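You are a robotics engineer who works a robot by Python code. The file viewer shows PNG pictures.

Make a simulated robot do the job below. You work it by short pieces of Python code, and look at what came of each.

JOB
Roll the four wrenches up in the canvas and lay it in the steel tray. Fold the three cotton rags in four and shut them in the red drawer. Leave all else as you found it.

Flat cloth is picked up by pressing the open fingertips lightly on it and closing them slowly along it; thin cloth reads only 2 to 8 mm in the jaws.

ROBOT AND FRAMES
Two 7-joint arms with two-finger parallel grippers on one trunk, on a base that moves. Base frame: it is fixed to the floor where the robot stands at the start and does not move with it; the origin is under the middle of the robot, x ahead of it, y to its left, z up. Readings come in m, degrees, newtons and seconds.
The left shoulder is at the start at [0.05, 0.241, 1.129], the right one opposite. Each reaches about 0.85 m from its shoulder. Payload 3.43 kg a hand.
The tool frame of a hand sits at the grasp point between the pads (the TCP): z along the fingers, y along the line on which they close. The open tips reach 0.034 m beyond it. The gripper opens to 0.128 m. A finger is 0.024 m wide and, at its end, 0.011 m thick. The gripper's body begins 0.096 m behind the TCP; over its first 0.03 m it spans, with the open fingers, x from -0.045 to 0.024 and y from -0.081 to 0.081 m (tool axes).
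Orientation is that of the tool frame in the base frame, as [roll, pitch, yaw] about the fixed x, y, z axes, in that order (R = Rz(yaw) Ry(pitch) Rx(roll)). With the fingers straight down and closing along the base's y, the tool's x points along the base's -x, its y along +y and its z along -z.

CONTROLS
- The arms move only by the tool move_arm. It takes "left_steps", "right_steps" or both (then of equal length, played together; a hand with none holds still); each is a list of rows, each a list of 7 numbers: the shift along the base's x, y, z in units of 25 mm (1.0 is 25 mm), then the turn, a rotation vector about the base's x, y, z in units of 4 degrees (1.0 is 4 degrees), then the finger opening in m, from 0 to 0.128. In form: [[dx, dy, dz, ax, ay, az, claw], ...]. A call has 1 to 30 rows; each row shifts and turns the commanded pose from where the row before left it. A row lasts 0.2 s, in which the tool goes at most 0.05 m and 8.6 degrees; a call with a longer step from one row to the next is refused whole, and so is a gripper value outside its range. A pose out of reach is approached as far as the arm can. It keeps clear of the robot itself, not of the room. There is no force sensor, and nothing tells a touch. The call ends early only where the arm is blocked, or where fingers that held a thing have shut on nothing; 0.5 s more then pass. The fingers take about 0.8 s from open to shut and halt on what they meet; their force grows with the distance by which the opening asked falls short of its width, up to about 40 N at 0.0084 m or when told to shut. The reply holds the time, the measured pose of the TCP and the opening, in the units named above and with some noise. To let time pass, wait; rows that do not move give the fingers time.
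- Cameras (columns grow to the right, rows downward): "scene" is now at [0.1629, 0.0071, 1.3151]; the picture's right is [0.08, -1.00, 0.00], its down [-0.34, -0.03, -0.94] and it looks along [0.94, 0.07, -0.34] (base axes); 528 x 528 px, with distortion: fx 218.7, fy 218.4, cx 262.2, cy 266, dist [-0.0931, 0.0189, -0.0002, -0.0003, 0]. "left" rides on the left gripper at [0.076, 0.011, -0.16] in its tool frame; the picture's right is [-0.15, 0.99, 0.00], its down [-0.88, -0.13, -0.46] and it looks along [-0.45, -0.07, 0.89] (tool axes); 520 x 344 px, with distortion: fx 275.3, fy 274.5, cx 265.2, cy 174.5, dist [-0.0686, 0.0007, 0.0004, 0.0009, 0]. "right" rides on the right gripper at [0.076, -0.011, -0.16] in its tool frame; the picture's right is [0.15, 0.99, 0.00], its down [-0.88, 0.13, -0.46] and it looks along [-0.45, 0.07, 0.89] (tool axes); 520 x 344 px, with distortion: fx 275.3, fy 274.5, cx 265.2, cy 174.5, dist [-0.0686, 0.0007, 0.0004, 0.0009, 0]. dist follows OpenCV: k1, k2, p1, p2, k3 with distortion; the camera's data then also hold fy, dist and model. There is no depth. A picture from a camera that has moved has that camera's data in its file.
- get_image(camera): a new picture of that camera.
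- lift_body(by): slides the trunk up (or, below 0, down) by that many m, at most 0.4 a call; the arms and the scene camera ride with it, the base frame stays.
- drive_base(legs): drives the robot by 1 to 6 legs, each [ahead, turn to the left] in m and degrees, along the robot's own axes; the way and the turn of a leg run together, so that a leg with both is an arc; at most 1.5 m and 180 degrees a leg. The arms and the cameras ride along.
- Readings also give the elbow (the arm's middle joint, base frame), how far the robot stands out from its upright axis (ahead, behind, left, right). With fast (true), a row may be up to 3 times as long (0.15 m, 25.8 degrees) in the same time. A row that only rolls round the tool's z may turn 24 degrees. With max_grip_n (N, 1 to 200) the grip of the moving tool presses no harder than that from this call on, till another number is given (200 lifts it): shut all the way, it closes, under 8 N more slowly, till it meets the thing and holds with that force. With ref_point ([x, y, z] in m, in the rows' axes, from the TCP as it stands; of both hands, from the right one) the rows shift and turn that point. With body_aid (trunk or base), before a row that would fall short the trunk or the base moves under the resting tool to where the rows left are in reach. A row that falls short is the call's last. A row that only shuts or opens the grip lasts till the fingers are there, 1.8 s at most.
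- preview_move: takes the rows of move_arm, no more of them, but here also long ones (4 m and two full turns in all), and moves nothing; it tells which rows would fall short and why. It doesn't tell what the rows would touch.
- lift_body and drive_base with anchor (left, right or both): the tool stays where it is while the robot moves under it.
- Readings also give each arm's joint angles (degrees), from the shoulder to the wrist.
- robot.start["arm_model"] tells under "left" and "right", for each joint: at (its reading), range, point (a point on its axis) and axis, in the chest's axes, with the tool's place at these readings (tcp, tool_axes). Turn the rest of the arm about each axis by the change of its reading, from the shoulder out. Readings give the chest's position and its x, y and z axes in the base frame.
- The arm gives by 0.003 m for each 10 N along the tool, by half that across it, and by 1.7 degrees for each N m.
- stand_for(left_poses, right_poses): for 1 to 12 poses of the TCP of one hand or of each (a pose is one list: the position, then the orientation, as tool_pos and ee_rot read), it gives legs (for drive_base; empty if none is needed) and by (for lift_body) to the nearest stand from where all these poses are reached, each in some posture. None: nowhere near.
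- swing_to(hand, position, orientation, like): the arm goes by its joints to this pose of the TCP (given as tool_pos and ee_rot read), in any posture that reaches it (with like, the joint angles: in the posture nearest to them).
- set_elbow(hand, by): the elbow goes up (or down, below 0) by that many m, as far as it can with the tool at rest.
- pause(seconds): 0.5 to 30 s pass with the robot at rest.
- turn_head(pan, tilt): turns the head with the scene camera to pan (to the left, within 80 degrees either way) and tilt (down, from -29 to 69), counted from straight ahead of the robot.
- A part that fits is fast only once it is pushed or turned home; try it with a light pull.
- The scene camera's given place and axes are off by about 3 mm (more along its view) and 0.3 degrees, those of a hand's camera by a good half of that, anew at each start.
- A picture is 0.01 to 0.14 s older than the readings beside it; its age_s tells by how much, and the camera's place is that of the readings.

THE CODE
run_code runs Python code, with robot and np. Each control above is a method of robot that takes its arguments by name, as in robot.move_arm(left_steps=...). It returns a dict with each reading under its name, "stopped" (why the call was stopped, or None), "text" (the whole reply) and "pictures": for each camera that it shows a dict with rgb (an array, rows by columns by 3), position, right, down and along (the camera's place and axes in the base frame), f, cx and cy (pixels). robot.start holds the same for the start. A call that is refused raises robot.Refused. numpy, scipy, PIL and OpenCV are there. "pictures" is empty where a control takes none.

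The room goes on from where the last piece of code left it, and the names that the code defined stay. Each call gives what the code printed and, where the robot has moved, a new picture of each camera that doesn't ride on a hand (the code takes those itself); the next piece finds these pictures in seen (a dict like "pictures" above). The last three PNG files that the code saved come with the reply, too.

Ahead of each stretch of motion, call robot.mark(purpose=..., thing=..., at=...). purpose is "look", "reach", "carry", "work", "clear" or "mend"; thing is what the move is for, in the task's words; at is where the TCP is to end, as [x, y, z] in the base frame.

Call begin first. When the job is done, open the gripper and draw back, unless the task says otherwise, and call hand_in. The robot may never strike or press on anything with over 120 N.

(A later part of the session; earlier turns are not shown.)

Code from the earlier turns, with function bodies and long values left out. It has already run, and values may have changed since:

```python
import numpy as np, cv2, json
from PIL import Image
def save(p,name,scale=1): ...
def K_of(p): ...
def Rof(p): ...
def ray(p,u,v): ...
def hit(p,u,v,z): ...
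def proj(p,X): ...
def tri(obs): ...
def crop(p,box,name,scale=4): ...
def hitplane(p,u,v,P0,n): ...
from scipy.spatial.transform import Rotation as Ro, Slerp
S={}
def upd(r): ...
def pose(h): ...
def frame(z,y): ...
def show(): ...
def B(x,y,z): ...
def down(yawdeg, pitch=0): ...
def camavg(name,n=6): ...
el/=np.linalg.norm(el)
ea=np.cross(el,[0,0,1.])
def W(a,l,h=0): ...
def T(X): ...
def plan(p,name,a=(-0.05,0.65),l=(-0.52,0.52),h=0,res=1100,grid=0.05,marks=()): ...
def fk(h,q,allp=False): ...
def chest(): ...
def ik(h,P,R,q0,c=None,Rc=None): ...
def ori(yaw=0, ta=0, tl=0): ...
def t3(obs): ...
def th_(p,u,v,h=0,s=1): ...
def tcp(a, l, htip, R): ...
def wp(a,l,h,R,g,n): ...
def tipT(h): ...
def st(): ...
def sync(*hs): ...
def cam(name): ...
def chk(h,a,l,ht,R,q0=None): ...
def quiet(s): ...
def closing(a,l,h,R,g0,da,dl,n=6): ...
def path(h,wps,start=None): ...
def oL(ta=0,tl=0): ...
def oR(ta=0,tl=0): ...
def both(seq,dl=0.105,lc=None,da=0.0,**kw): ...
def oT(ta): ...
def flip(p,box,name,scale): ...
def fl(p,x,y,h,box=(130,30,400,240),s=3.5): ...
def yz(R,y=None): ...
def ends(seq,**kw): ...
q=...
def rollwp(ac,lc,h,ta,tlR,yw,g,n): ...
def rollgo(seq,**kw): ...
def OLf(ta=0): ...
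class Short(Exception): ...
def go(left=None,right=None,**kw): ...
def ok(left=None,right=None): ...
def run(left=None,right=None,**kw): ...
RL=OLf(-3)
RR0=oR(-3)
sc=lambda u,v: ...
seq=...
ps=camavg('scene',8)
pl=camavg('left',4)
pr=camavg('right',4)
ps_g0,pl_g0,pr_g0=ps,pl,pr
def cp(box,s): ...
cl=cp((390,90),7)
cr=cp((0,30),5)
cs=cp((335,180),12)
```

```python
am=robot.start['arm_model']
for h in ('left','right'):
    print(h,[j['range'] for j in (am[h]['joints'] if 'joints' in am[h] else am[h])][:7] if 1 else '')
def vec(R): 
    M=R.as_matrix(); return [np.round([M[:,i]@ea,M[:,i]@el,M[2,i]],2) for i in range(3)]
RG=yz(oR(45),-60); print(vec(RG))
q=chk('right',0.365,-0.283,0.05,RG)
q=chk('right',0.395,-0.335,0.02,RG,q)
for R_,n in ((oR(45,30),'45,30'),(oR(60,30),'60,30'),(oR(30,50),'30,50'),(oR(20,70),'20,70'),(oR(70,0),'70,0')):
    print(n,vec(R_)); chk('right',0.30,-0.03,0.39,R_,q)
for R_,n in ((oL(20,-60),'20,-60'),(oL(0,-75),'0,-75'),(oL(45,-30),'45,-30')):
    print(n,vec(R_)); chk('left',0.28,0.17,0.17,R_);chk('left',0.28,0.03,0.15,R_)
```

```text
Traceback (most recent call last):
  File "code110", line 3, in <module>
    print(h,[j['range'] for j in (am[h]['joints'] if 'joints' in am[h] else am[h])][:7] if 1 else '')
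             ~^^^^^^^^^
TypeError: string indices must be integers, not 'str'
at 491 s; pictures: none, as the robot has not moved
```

```python
print(str(am['right'])[:1500])
def vec(R): 
    M=R.as_matrix(); return [np.round([M[:,i]@ea,M[:,i]@el,M[2,i]],2) for i in range(3)]
RG=yz(oR(45),-60); print(vec(RG))
q=chk('right',0.365,-0.283,0.05,RG)
q=chk('right',0.395,-0.335,0.02,RG,q)
for R_,n in ((oR(45,30),'45,30'),(oR(60,30),'60,30'),(oR(30,50),'30,50'),(oR(20,70),'20,70'),(oR(70,0),'70,0')):
    print(n,vec(R_)); chk('right',0.30,-0.03,0.39,R_,q)
for R_,n in ((oL(20,-60),'20,-60'),(oL(0,-75),'0,-75'),(oL(45,-30),'45,-30')):
    print(n,vec(R_)); chk('left',0.28,0.17,0.17,R_);chk('left',0.28,0.03,0.15,R_)
```

```text
{'at': [57.14, 11.19, -69.32, 118.08, 65.47, -115.17, 95.36], 'range': [[-66.0, 170.0], [-23.0, 147.0], [-147.0, 147.0], [2.0, 144.0], [-164.0, 164.0], [-115.0, 115.0], [-172.0, 172.0]], 'point': [[0.05, -0.1767, 0.0], [0.05, -0.2411, 0.0], [0.1266, -0.2592, -0.0495], [0.3123, -0.283, -0.161], [0.322, -0.1913, -0.1277], [0.3048, -0.0074, -0.0409], [0.3048, -0.0074, -0.0959]], 'axis': [[0.0, -1.0, 0.0], [-0.5425, 0.0, -0.84], [0.8241, -0.1941, -0.5322], [0.45, -0.3465, 0.8231], [-0.0843, 0.9011, 0.4254], [0.9956, 0.0934, -0.0005], [-0.0005, 0.0, -1.0]], 'slides': [False, False, False, False, False, False, False], 'tcp': [0.3047, -0.0074, -0.2769], 'tool_axes': [[-1.0, 0.0001, 0.0005], [0.0001, 1.0, 0.0], [-0.0005, 0.0, -1.0]]}
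[array([-0.87, -0.5 ,  0.  ]), array([-0.35,  0.61, -0.71]), array([ 0.35, -0.61, -0.71])]
right (0.365, -0.283, 0.05) 0.0 0.0 [ 65.  28. -87.  78.  29. -96.  25.] [ 0.08 -0.34  0.31]
right (0.395, -0.335, 0.02) 0.0 0.0 [ 64.  28. -87.  67.  28. -85.  20.] [ 0.07 -0.34  0.31]
45,30 [array([ 0.35, -0.87, -0.35]), array([-0.71, -0.  , -0.71]), array([ 0.61,  0.5 , -0.61])]
right (0.3, -0.03, 0.39) 0.0 0.0 [ 70.  35. -39. 119.  64. -87. -36.] [ 0.07 -0.38  0.35]
60,30 [array([ 0.43, -0.87, -0.25]), array([-0.5 , -0.  , -0.87]), array([ 0.75,  0.5 , -0.43])]
right (0.3, -0.03, 0.39) 0.0 0.0 [ 61.  39. -39. 130.  49. -78. -37.] [ 0.04 -0.4   0.32]
30,50 [array([ 0.38, -0.64, -0.66]), array([-0.87, -0.  , -0.5 ]), array([ 0.32,  0.77, -0.56])]
right (0.3, -0.03, 0.39) 0.0 0.0 [ 62.  33. -26. 103.  87. -84. -51.] [ 0.06 -0.37  0.32]
20,70 [array([ 0.32, -0.34, -0.88]), array([-0.94, -0.  , -0.34]), array([ 0.12,  0.94, -0.32])]
right (0.3, -0.03, 0.39) 0.0 0.0 [ 53.  27. -16.  90. 100. -85. -61.] [ 0.05 -0.35  0.28]
70,0 [array([ 0., -1.,  0.]), array([-0.34, -0.  , -0.94]), array([ 0.94, -0.  , -0.34])]
right (0.3, -0.03, 0.39) 0.0 0.0 [  94.   25.  -82.  130.   28. -106.    0.] [ 0.11 -0.32  0.45]
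20,-60 [array([ 0.3 ,  0.5 , -0.81]), array([0.94, 0.  , 0.34]), array([ 0.17, -0.87, -0.47])]
left (0.28, 0.17, 0.17) 0.0 0.0 [ 35.  50. -34.  91. 112. -65. -88.] [-0.05  0.5   0.27]
left (0.28, 0.03, 0.15) 0.0 0.0 [ 44.  39. -53.  95. 100. -49. -74.] [0.   0.45 0.26]
0,-75 [array([-0.  ,  0.26, -0.97]), array([1., 0., 0.]), array([ 0.  , -0.97, -0.26])]
left (0.28, 0.17, 0.17) 0.0 0.0 [ 38.  41. -33.  69. 125. -81. -87.] [-0.02  0.46  0.25]
left (0.28, 0.03, 0.15) 0.0 0.0 [ 41.  31. -45.  75. 120. -64. -82.] [0.01 0.42 0.23]
45,-30 [array([ 0.35,  0.87, -0.35]), array([0.71, 0.  , 0.71]), array([ 0.61, -0.5 , -0.61])]
left (0.28, 0.17, 0.17) 0.0 0.0 [ 63.  67. -79. 126.  47. -37. -30.] [-0.06  0.55  0.37]
left (0.28, 0.03, 0.15) 0.0 0.0 [ 59.  40. -79. 121.  28. -55. -14.] [0.04 0.45 0.3 ]
at 491 s; pictures: none, as the robot has not moved
```

```python
robot.mark(purpose='reach',thing='gray cotton rag',at=list(map(float,tcp(0.368,-0.286,0.045,RG))))
RW=oL(10,-55)
from scipy.spatial.transform import Slerp
def sl(R0,R1,t): return Slerp([0,1],Ro.concatenate([R0,R1]))(t)
r=run(left=[wp(0.20,-0.10,0.12,sl(RL,RW,0.3),0.05,4),wp(0.26,0.19,0.17,RW,0.05,8)],
      right=[wp(0.22,-0.385,0.09,sl(RR0,RG,0.2),0.03,3),wp(0.32,-0.31,0.085,sl(RR0,RG,0.8),0.03,6),wp(0.368,-0.286,0.045,RG,0.03,3)])
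st()
pr=camavg('right',4); save(pr,'r.png',2)
pl=camavg('left',2); save(pl,'l.png',2)
ps=camavg('scene',6); crop(ps,(255,170,415,270),'s.png',6)
```

```text
left tip [0.2599 0.1912 0.1709] gap 0.0503 q [53.3, 60.7, -59.3, 92.8, 123.3, -61.1, -82.1] elb [-0.04  0.53  0.34]
right tip [ 0.3683 -0.2858  0.045 ] gap 0.0304 q [66.7, 27.0, -89.7, 76.3, 30.6, -94.5, 25.6] elb [ 0.08 -0.33  0.32]
t 494.0 None [-0.4, 0.001] [-0.2278  0.0308 -0.8   ]
at 494 s; pictures: scene, r.png, l.png, s.png
```

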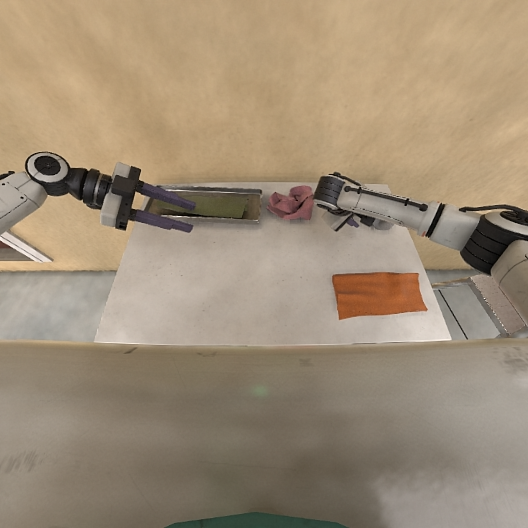

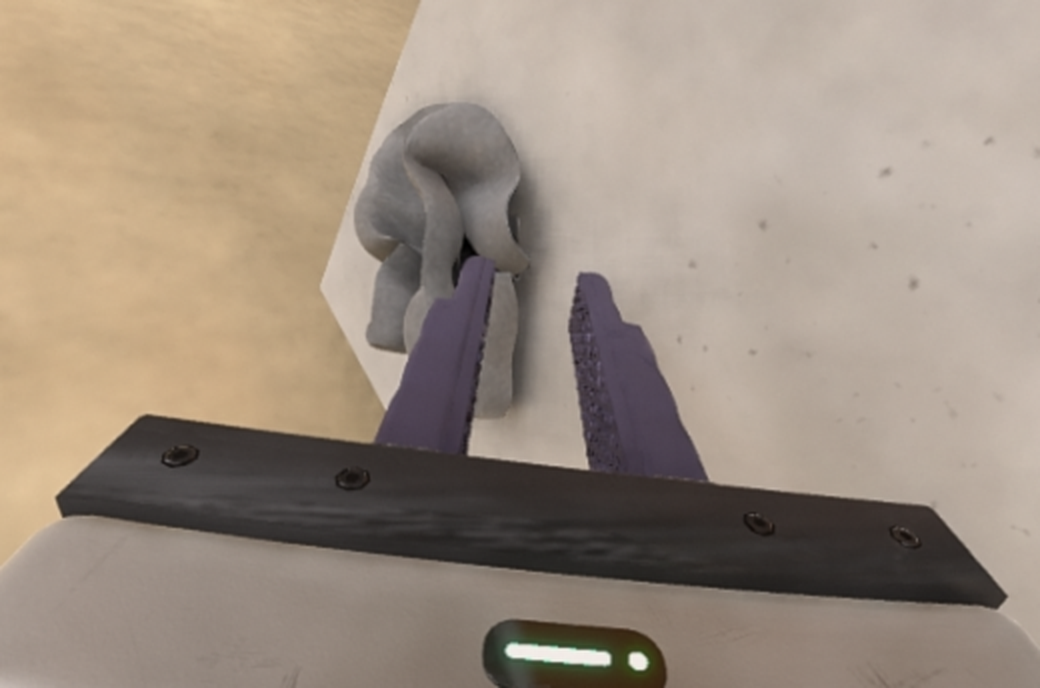

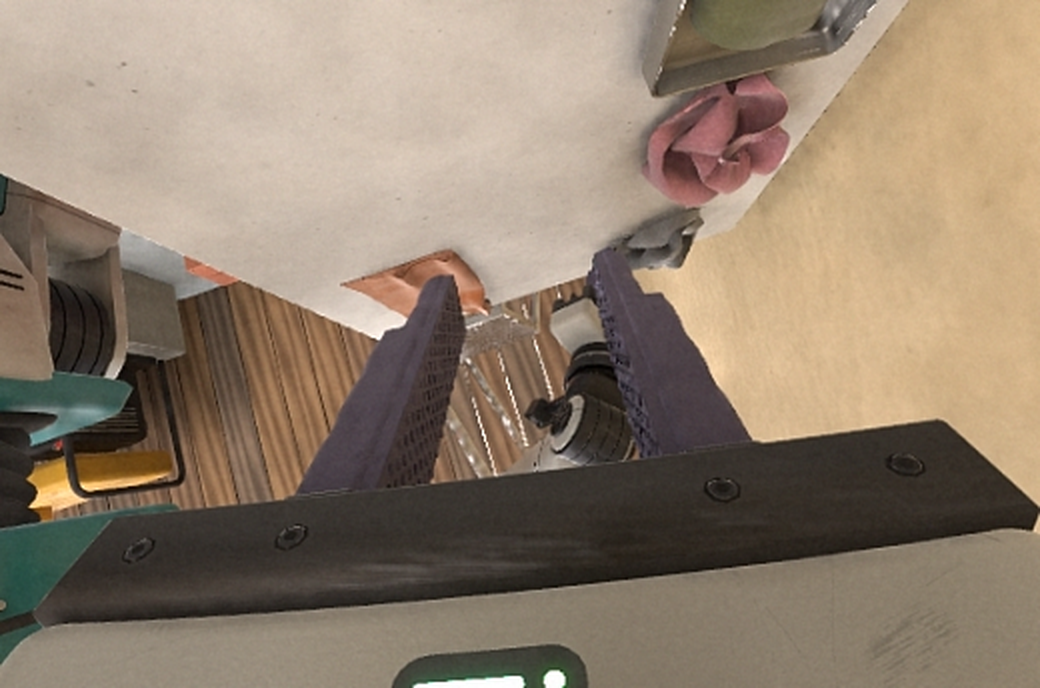

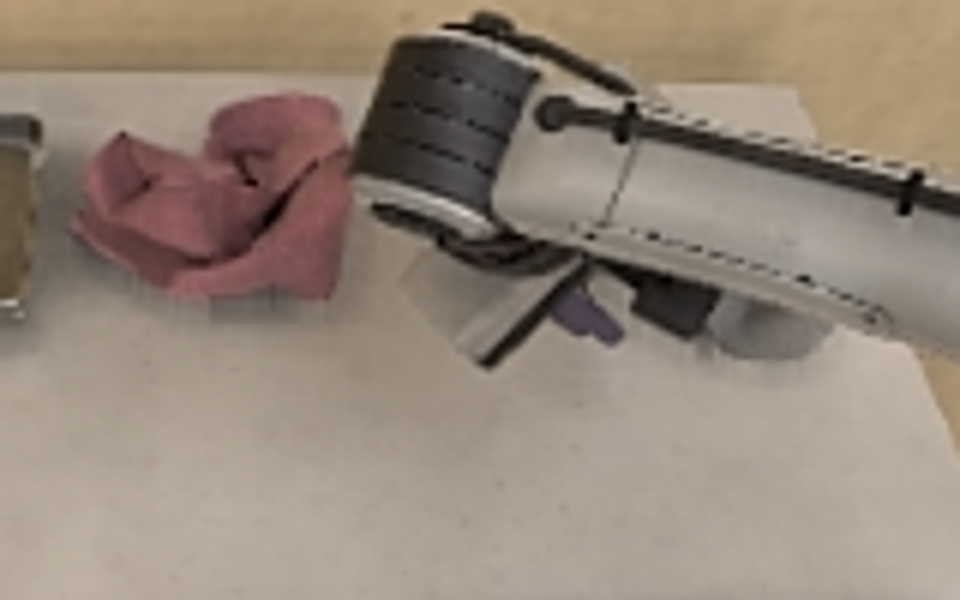

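```python
pr_g1=pr; pl_p0=pl
crop(pr,(215,70,305,160),'r.png',11)
print((np.array(proj(pr,W(0.3817,-0.3122,0.0134)))-[215,70]+0.5)*11)
crop(pl,(310,25,410,140),'l.png',9)
```

```text
[[589.77357561 654.78856678]]
at 494 s; pictures: r.png, l.png
```

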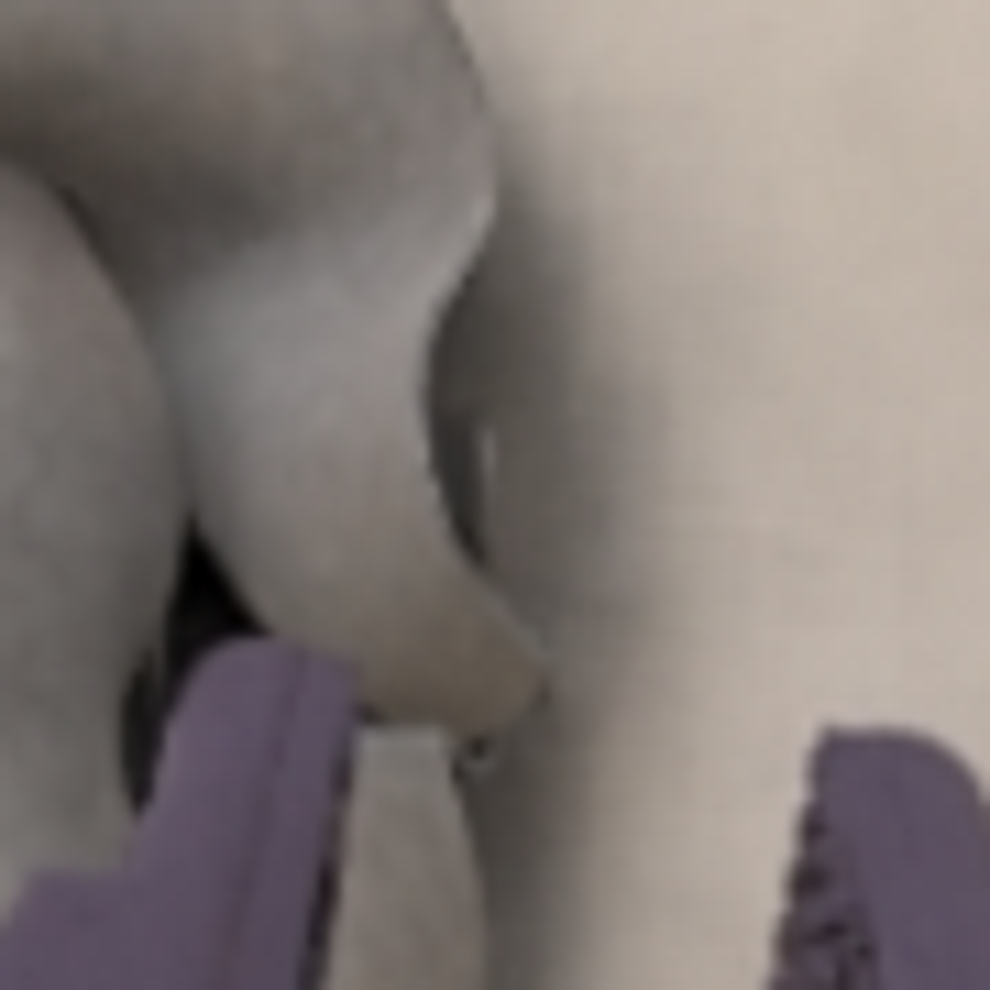

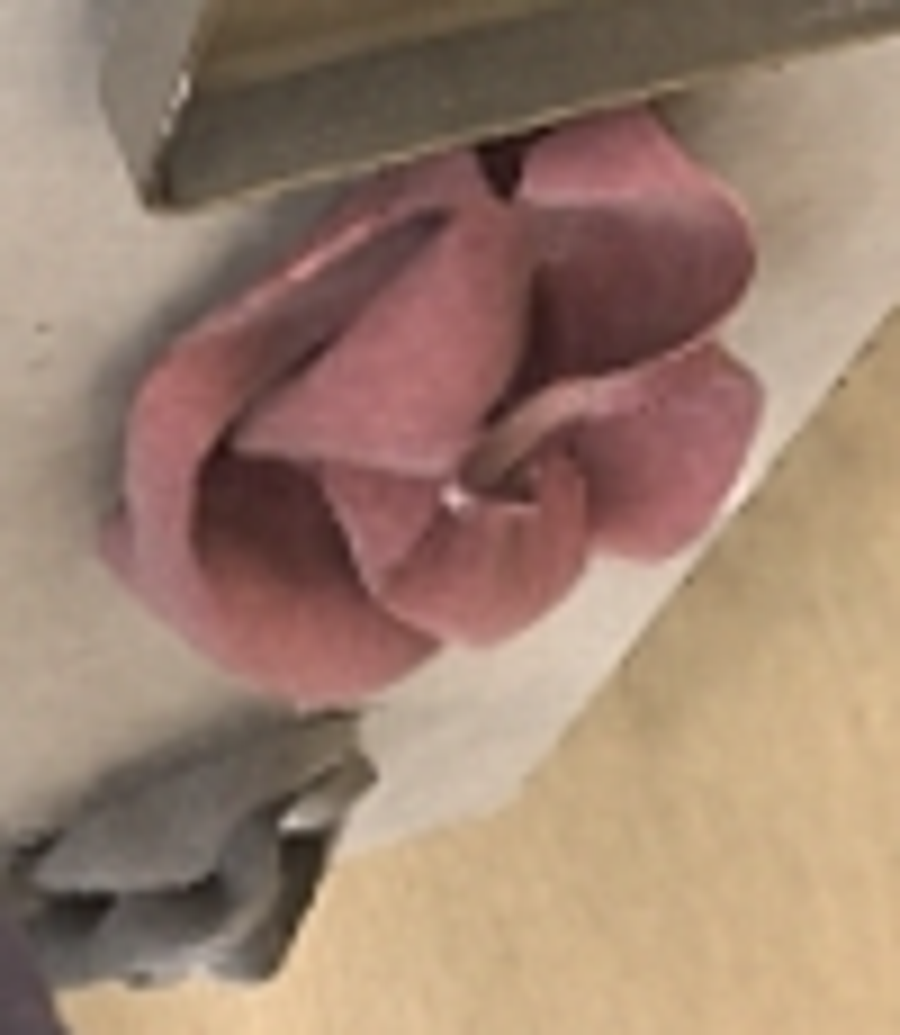

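```python
def enh(p,box,name,s,lo=None,hi=None,gam=1.0,sharp=0.8):
    im=np.asarray(p['rgb']).astype(np.float32)[box[1]:box[3],box[0]:box[2]]
    im=cv2.resize(im,None,fx=s,fy=s,interpolation=cv2.INTER_CUBIC)
    im=im+sharp*(im-cv2.GaussianBlur(im,(0,0),s*1.2))
    lo=np.percentile(im,1) if lo is None else lo; hi=np.percentile(im,99) if hi is None else hi
    im=np.clip((im-lo)/(hi-lo),0,1)**gam
    Image.fromarray((im*255).astype(np.uint8)).save(name)
pr=camavg('right',16); pr_g1=pr
enh(pr,(170,40,290,220),'r.png',6,lo=30,hi=170)
enh(pl_g0,(415,115,485,175),'l.png',14,lo=20,hi=170)
enh(pr_g0,(0,130,80,210),'r0.png',12,lo=40,hi=200)
```

```text
at 494 s; pictures: r.png, l.png, r0.png
```

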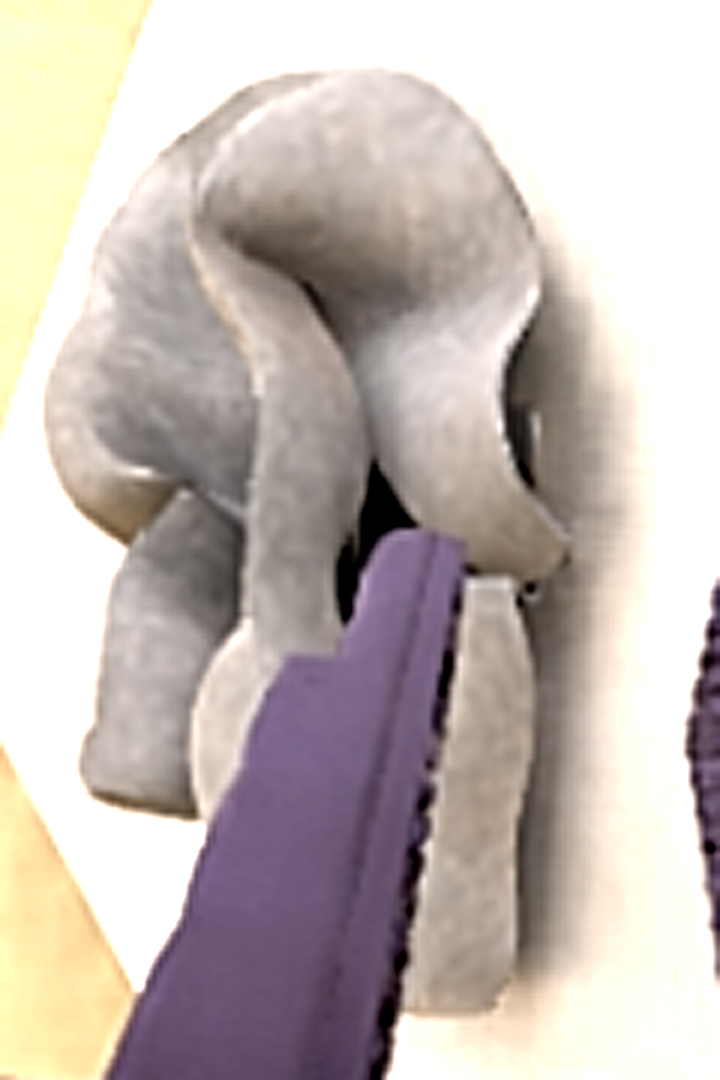

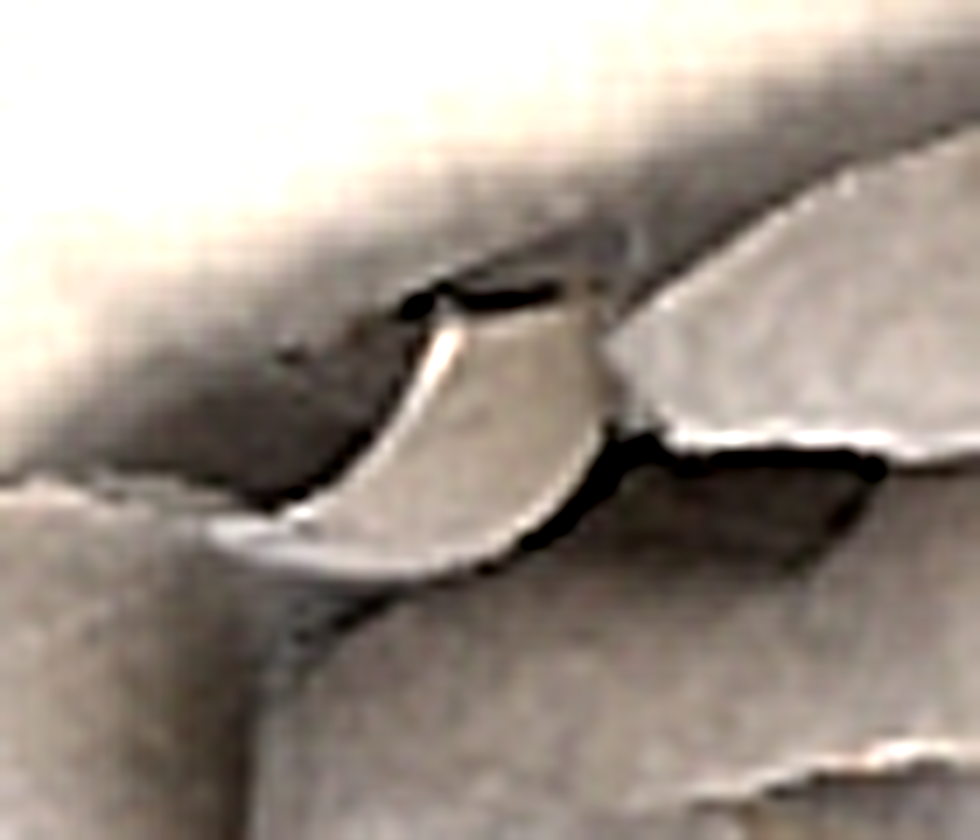

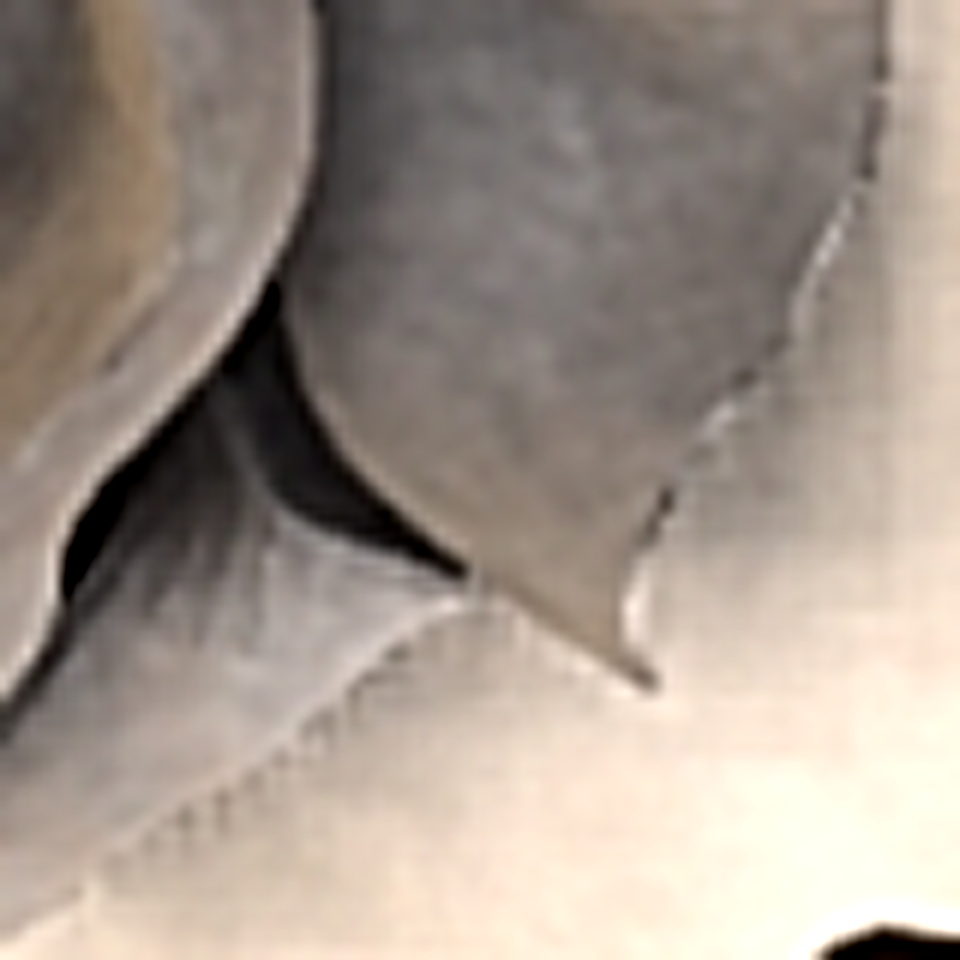

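```python
c1=cp((170,40),6); c0=cp((0,130),12); cL=cp((415,115),14)
print(t3([(pr_g1,*c1(570,548)),(pr_g0,*c0(655,685))]))
print(t3([(pr_g1,*c1(570,548)),(pl_g0,*cL(440,308))]))
print(t3([(pr_g0,*c0(655,685)),(pl_g0,*cL(440,308))]))
print('all',t3([(pr_g1,*c1(570,548)),(pr_g0,*c0(655,685)),(pl_g0,*cL(440,308))]))
# arch edge
def epi(pA,uvA,pB,curveB):
    best=None
    for i in range(len(curveB)-1):
        for t in np.linspace(0,1,20):
            uv=np.array(curveB[i])*(1-t)+np.array(curveB[i+1])*t
            X,e=tri([(pA,*uvA),(pB,*uv)])
            if best is None or np.max(e)<best[1]: best=(T(X).round(4),float(np.max(e)))
    return best
cur=[c0(*x) for x in ((655,685),(625,620),(660,510),(720,420),(790,340),(850,200),(880,60))]
for uv in ((540,515),(512,465),(500,400),(510,345),(540,290)): print(uv,epi(pr_g1,c1(*uv),pr_g0,cur))
print('under',t3([(pr_g1,*c1(537,420)),(pl_g0,*cL(285,355))]),t3([(pr_g1,*c1(533,595)),(pl_g0,*cL(640,225))]))
print('lobe',t3([(pr_g1,*c1(513,580)),(pl_g0,*cL(610,345))]),t3([(pr_g0,*c0(470,585)),(pl_g0,*cL(610,345))]))
```

```text
(array([ 0.3827, -0.3124,  0.0152]), array([0.0016, 0.0016]))
(array([ 0.3839, -0.3141,  0.0128]), array([0.0023, 0.0023]))
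(array([ 0.3813, -0.3123,  0.0133]), array([0.0008, 0.0008]))
all (array([ 0.3823, -0.3125,  0.0141]), array([0.0026, 0.0006, 0.0021]))
(540, 515) (array([ 0.383 , -0.3193,  0.0164]), 0.001421137009058892)
(512, 465) (array([ 0.377 , -0.3241,  0.0232]), 0.0007289178258200129)
(500, 400) (array([ 0.3724, -0.3319,  0.0237]), 1.906884572642386e-05)
(510, 345) (array([ 0.3692, -0.3397,  0.0181]), 6.427549600422215e-05)
(540, 290) (array([ 0.3658, -0.3474,  0.0084]), 6.811898491055452e-05)
under (array([ 0.3845, -0.3397,  0.0014]), array([0.0016, 0.0016])) (array([ 0.407 , -0.3212,  0.0017]), array([0.0011, 0.0011]))
lobe (array([ 0.3978, -0.3182,  0.0146]), array([0.0005, 0.0005])) (array([ 0.3974, -0.3193,  0.0133]), array([0.0008, 0.0008]))
at 494 s; pictures: none, as the robot has not moved
```

```python
u_=np.array([0.5,-0.866]); P0=np.array([0.3788,-0.3148])
def sg(s,h,g,n): p=P0+s*u_; return wp(p[0],p[1],h,RG,g,n)
robot.mark(purpose='reach',thing='gray cotton rag',at=list(map(float,sg(0.019,0.0245,0,1)[0])))
r=run(right=[sg(-0.004,0.0196,0.03,3),sg(0.016,0.0196,0.03,3)])
st()
pr=camavg('right',6); enh(pr,(190,40,340,190),'r.png',6,lo=30,hi=190)
```

```text
left tip [0.26   0.1909 0.1707] gap 0.0503 q [53.2, 60.7, -59.3, 92.8, 123.3, -61.1, -82.1] elb [-0.04  0.53  0.34]
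right tip [ 0.3874 -0.3283  0.019 ] gap 0.0304 q [64.9, 28.5, -89.7, 68.9, 29.4, -86.0, 22.1] elb [ 0.07 -0.34  0.31]
t 495.7 None [-0.4, 0.001] [-0.2278  0.0307 -0.8   ]
at 496 s; pictures: scene, r.png
```

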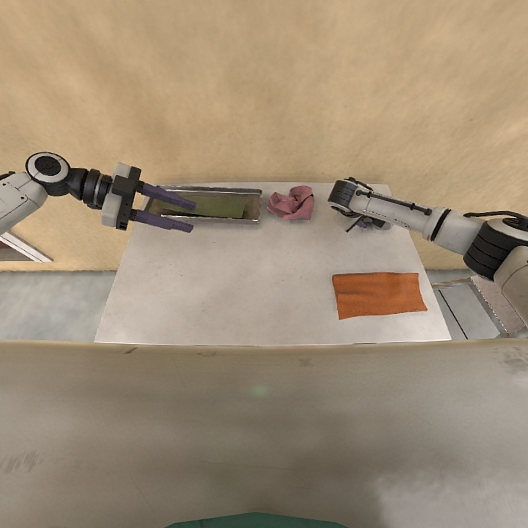

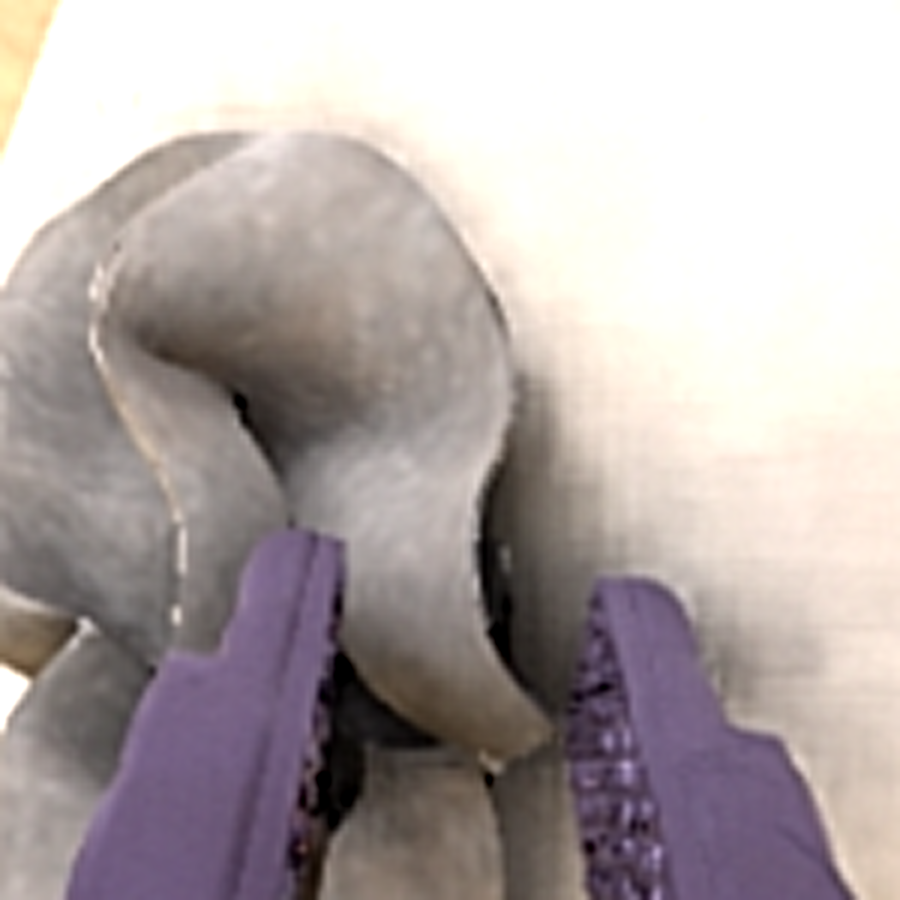

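```python
r=run(right=[sg(0.021,0.021,0.022,1),sg(0.022,0.0245,0.0,4),sg(0.022,0.0255,0.0,3)])
print(S['right_finger_gap'])
pr=camavg('right',3); enh(pr,(190,40,340,190),'r0.png',6,lo=30,hi=190)
robot.mark(purpose='carry',thing='gray cotton rag',at=list(map(float,tcp(0.30,-0.03,0.39,oR(45,30)))))
RH=oR(45,30)
r=run(right=[wp(0.385,-0.325,0.06,sl(RG,RH,0.08),0,2),wp(0.37,-0.31,0.15,sl(RG,RH,0.3),0,4)])
st()
pr=camavg('right',3); save(pr,'r.png',2)
ps=camavg('scene',3); crop(ps,(255,120,455,270),'s.png',5)
```

```text
0.0019
left tip [0.26   0.1909 0.1704] gap 0.0503 q [53.4, 60.7, -59.3, 92.9, 123.3, -61.1, -81.9] elb [-0.04  0.53  0.34]
right tip [ 0.3701 -0.309   0.1497] gap 0.0019 q [76.0, 53.2, -87.3, 106.1, 36.0, -80.1, 7.8] elb [ 0.01 -0.45  0.38]
t 499.7 None [-0.4, 0.001] [-0.2278  0.0308 -0.8   ]
at 500 s; pictures: scene, r0.png, r.png, s.png
```

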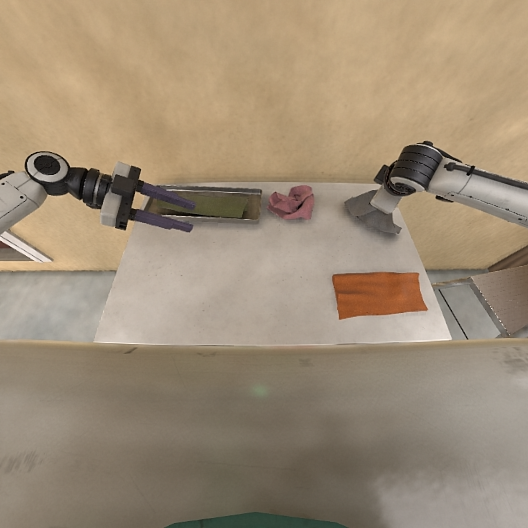

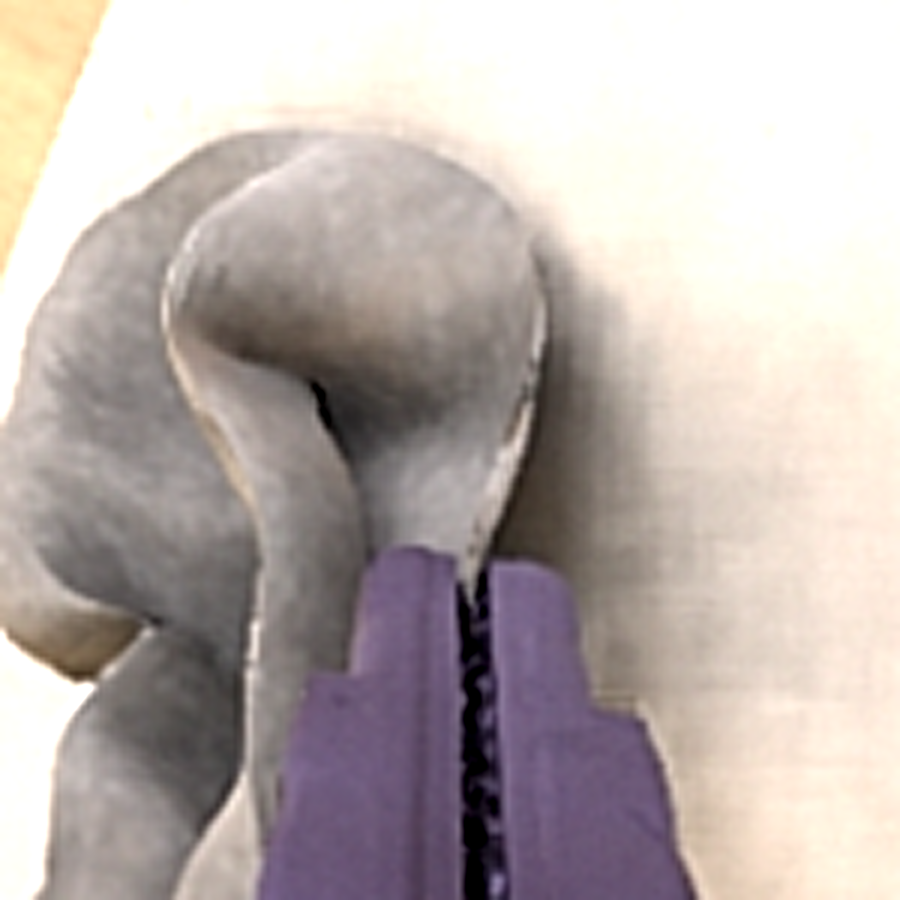

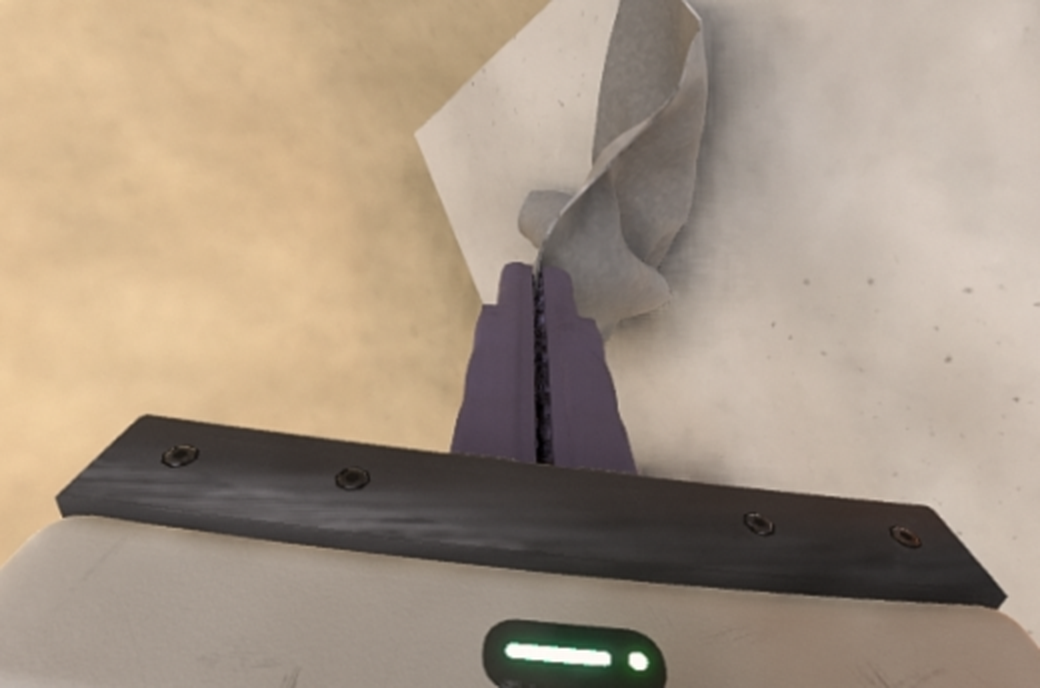

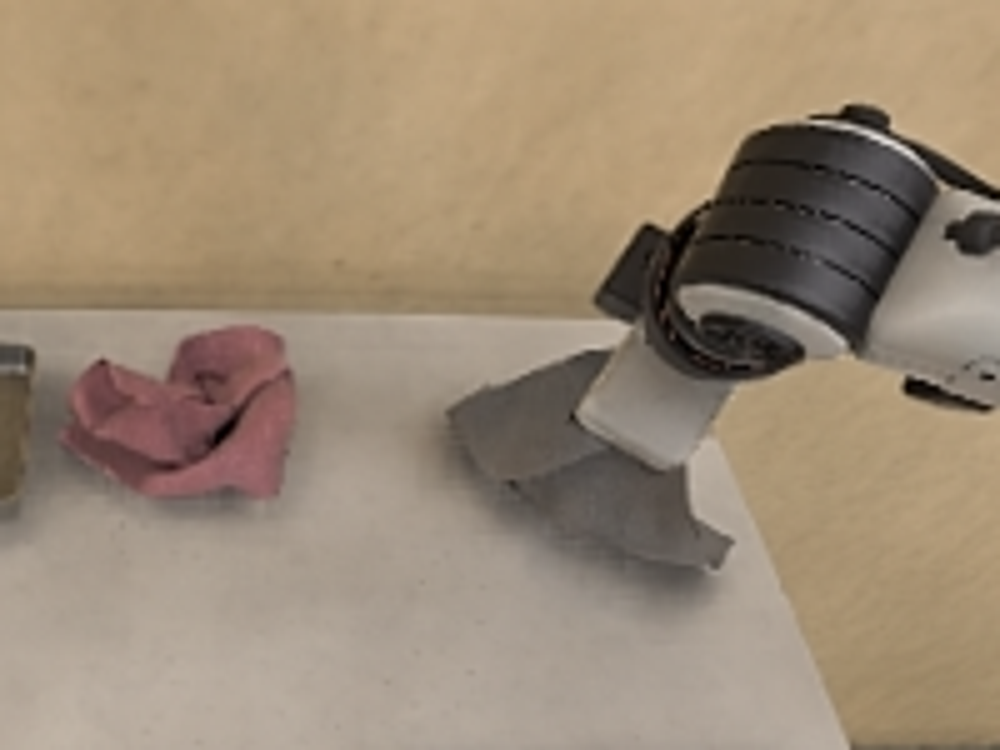

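```python
r=run(right=[wp(0.355,-0.275,0.35,sl(RG,RH,0.65),0,7),wp(0.33,-0.20,0.395,sl(RG,RH,0.85),0,3),wp(0.295,-0.07,0.40,sl(RG,RH,0.97),0,4),wp(0.29,-0.05,0.40,RH,0,2)])
st()
import time; time.sleep(1.5)
pl=camavg('left',3); save(pl,'l.png',2)
pr=camavg('right',3); save(pr,'r.png',2)
ps=camavg('scene',3); crop(ps,(160,60,400,300),'s.png',4)
```

```text
left tip [0.26   0.191  0.1707] gap 0.0503 q [53.4, 60.7, -59.3, 92.9, 123.3, -61.1, -81.9] elb [-0.04  0.53  0.34]
right tip [ 0.2899 -0.0489  0.3995] gap 0.0019 q [95.5, 52.1, -68.3, 120.5, 79.0, -65.8, -29.6] elb [ 0.02 -0.44  0.45]
t 503.9 None [-0.4, 0.001] [-0.2278  0.0308 -0.8   ]
at 508 s; pictures: scene, l.png, r.png, s.png
```

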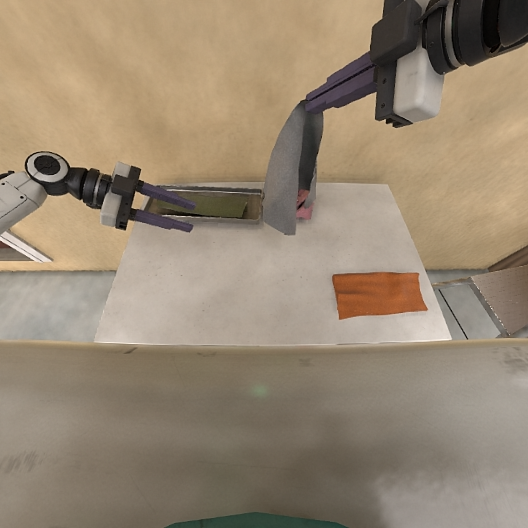

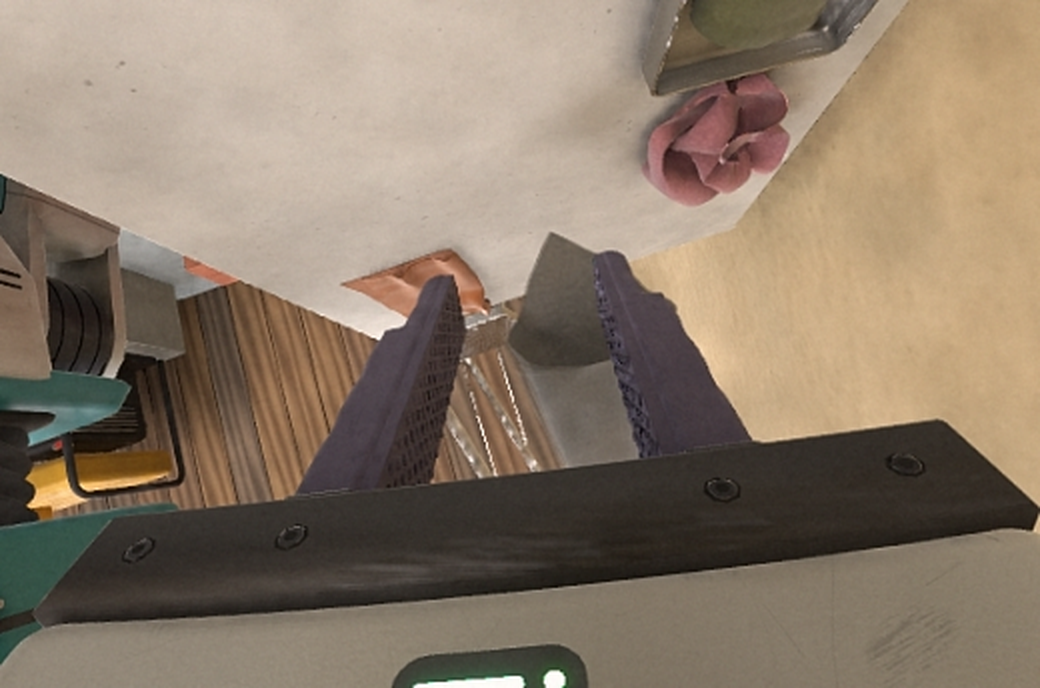

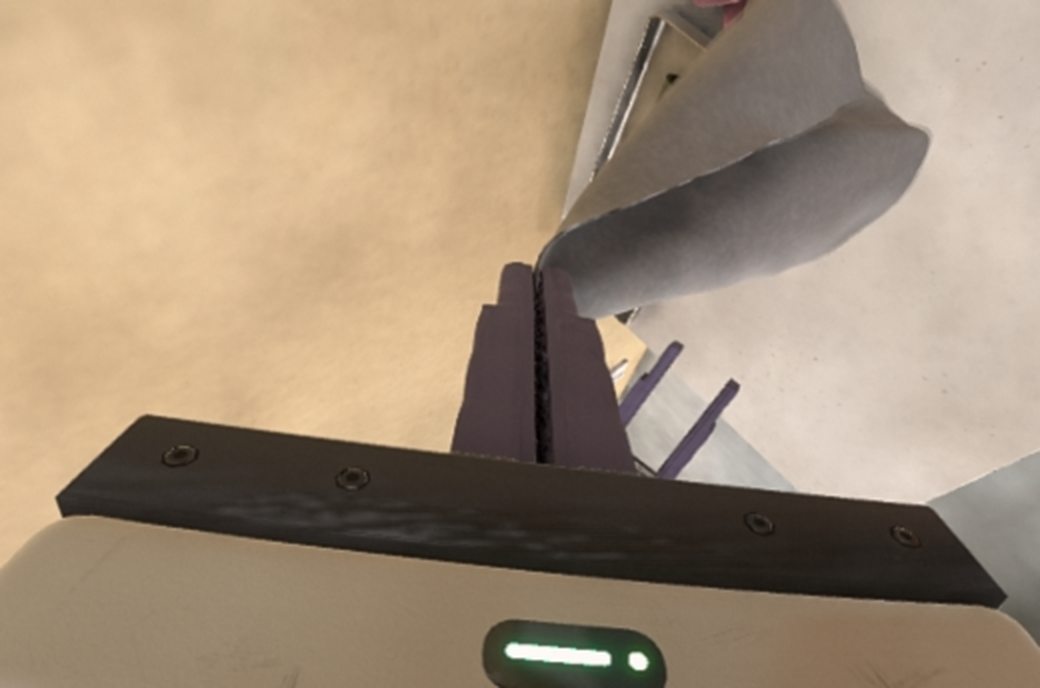

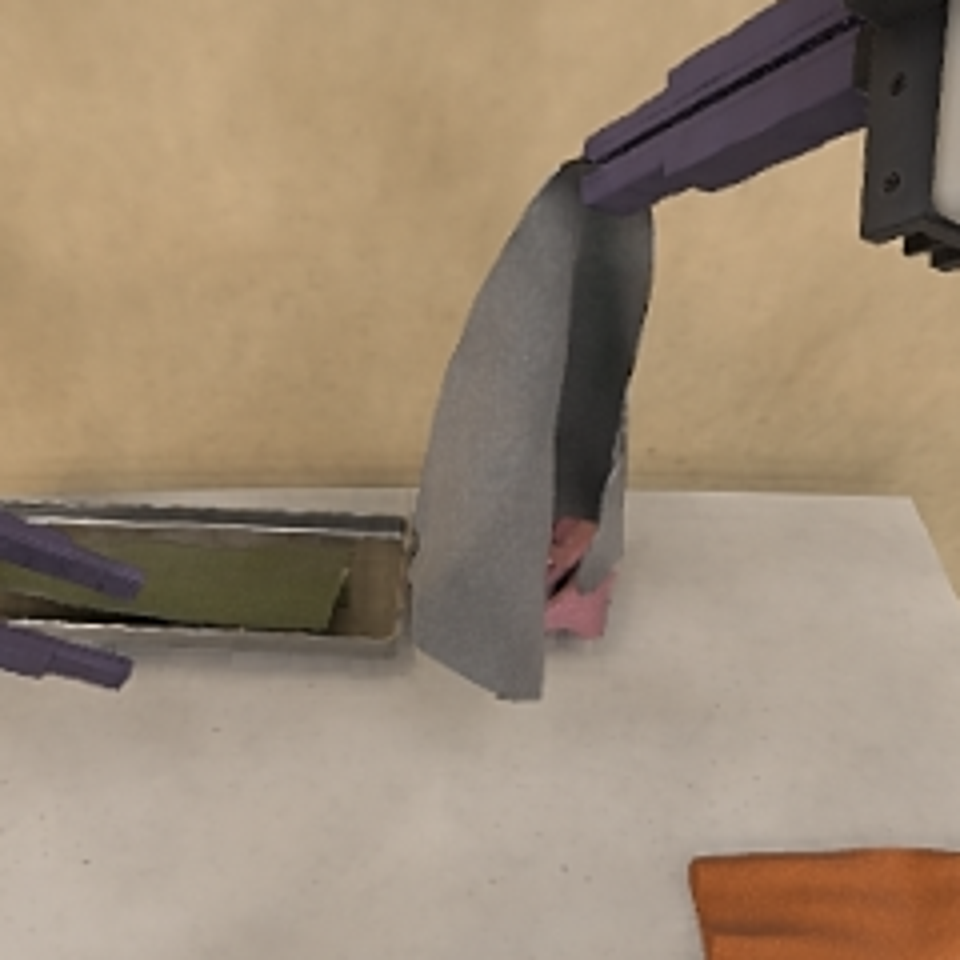

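```python
pl=camavg('left',6); pr=camavg('right',6); ps=camavg('scene',6)
enh(pl,(230,100,350,240),'l.png',7); enh(pr,(380,0,490,130),'r.png',7); enh(ps,(250,170,330,250),'s.png',11)
cs=cp((160,60),4)
X,e=t3([(ps,*cs(541,699)),(pl,508/2,343/2)]); print(X,e,np.array(proj(pr,W(*X)))*2)
```

```text
[ 0.2283 -0.0476  0.1442] [0.0009 0.0009] [[936.37605445 166.48456387]]
at 508 s; pictures: l.png, r.png, s.png
```

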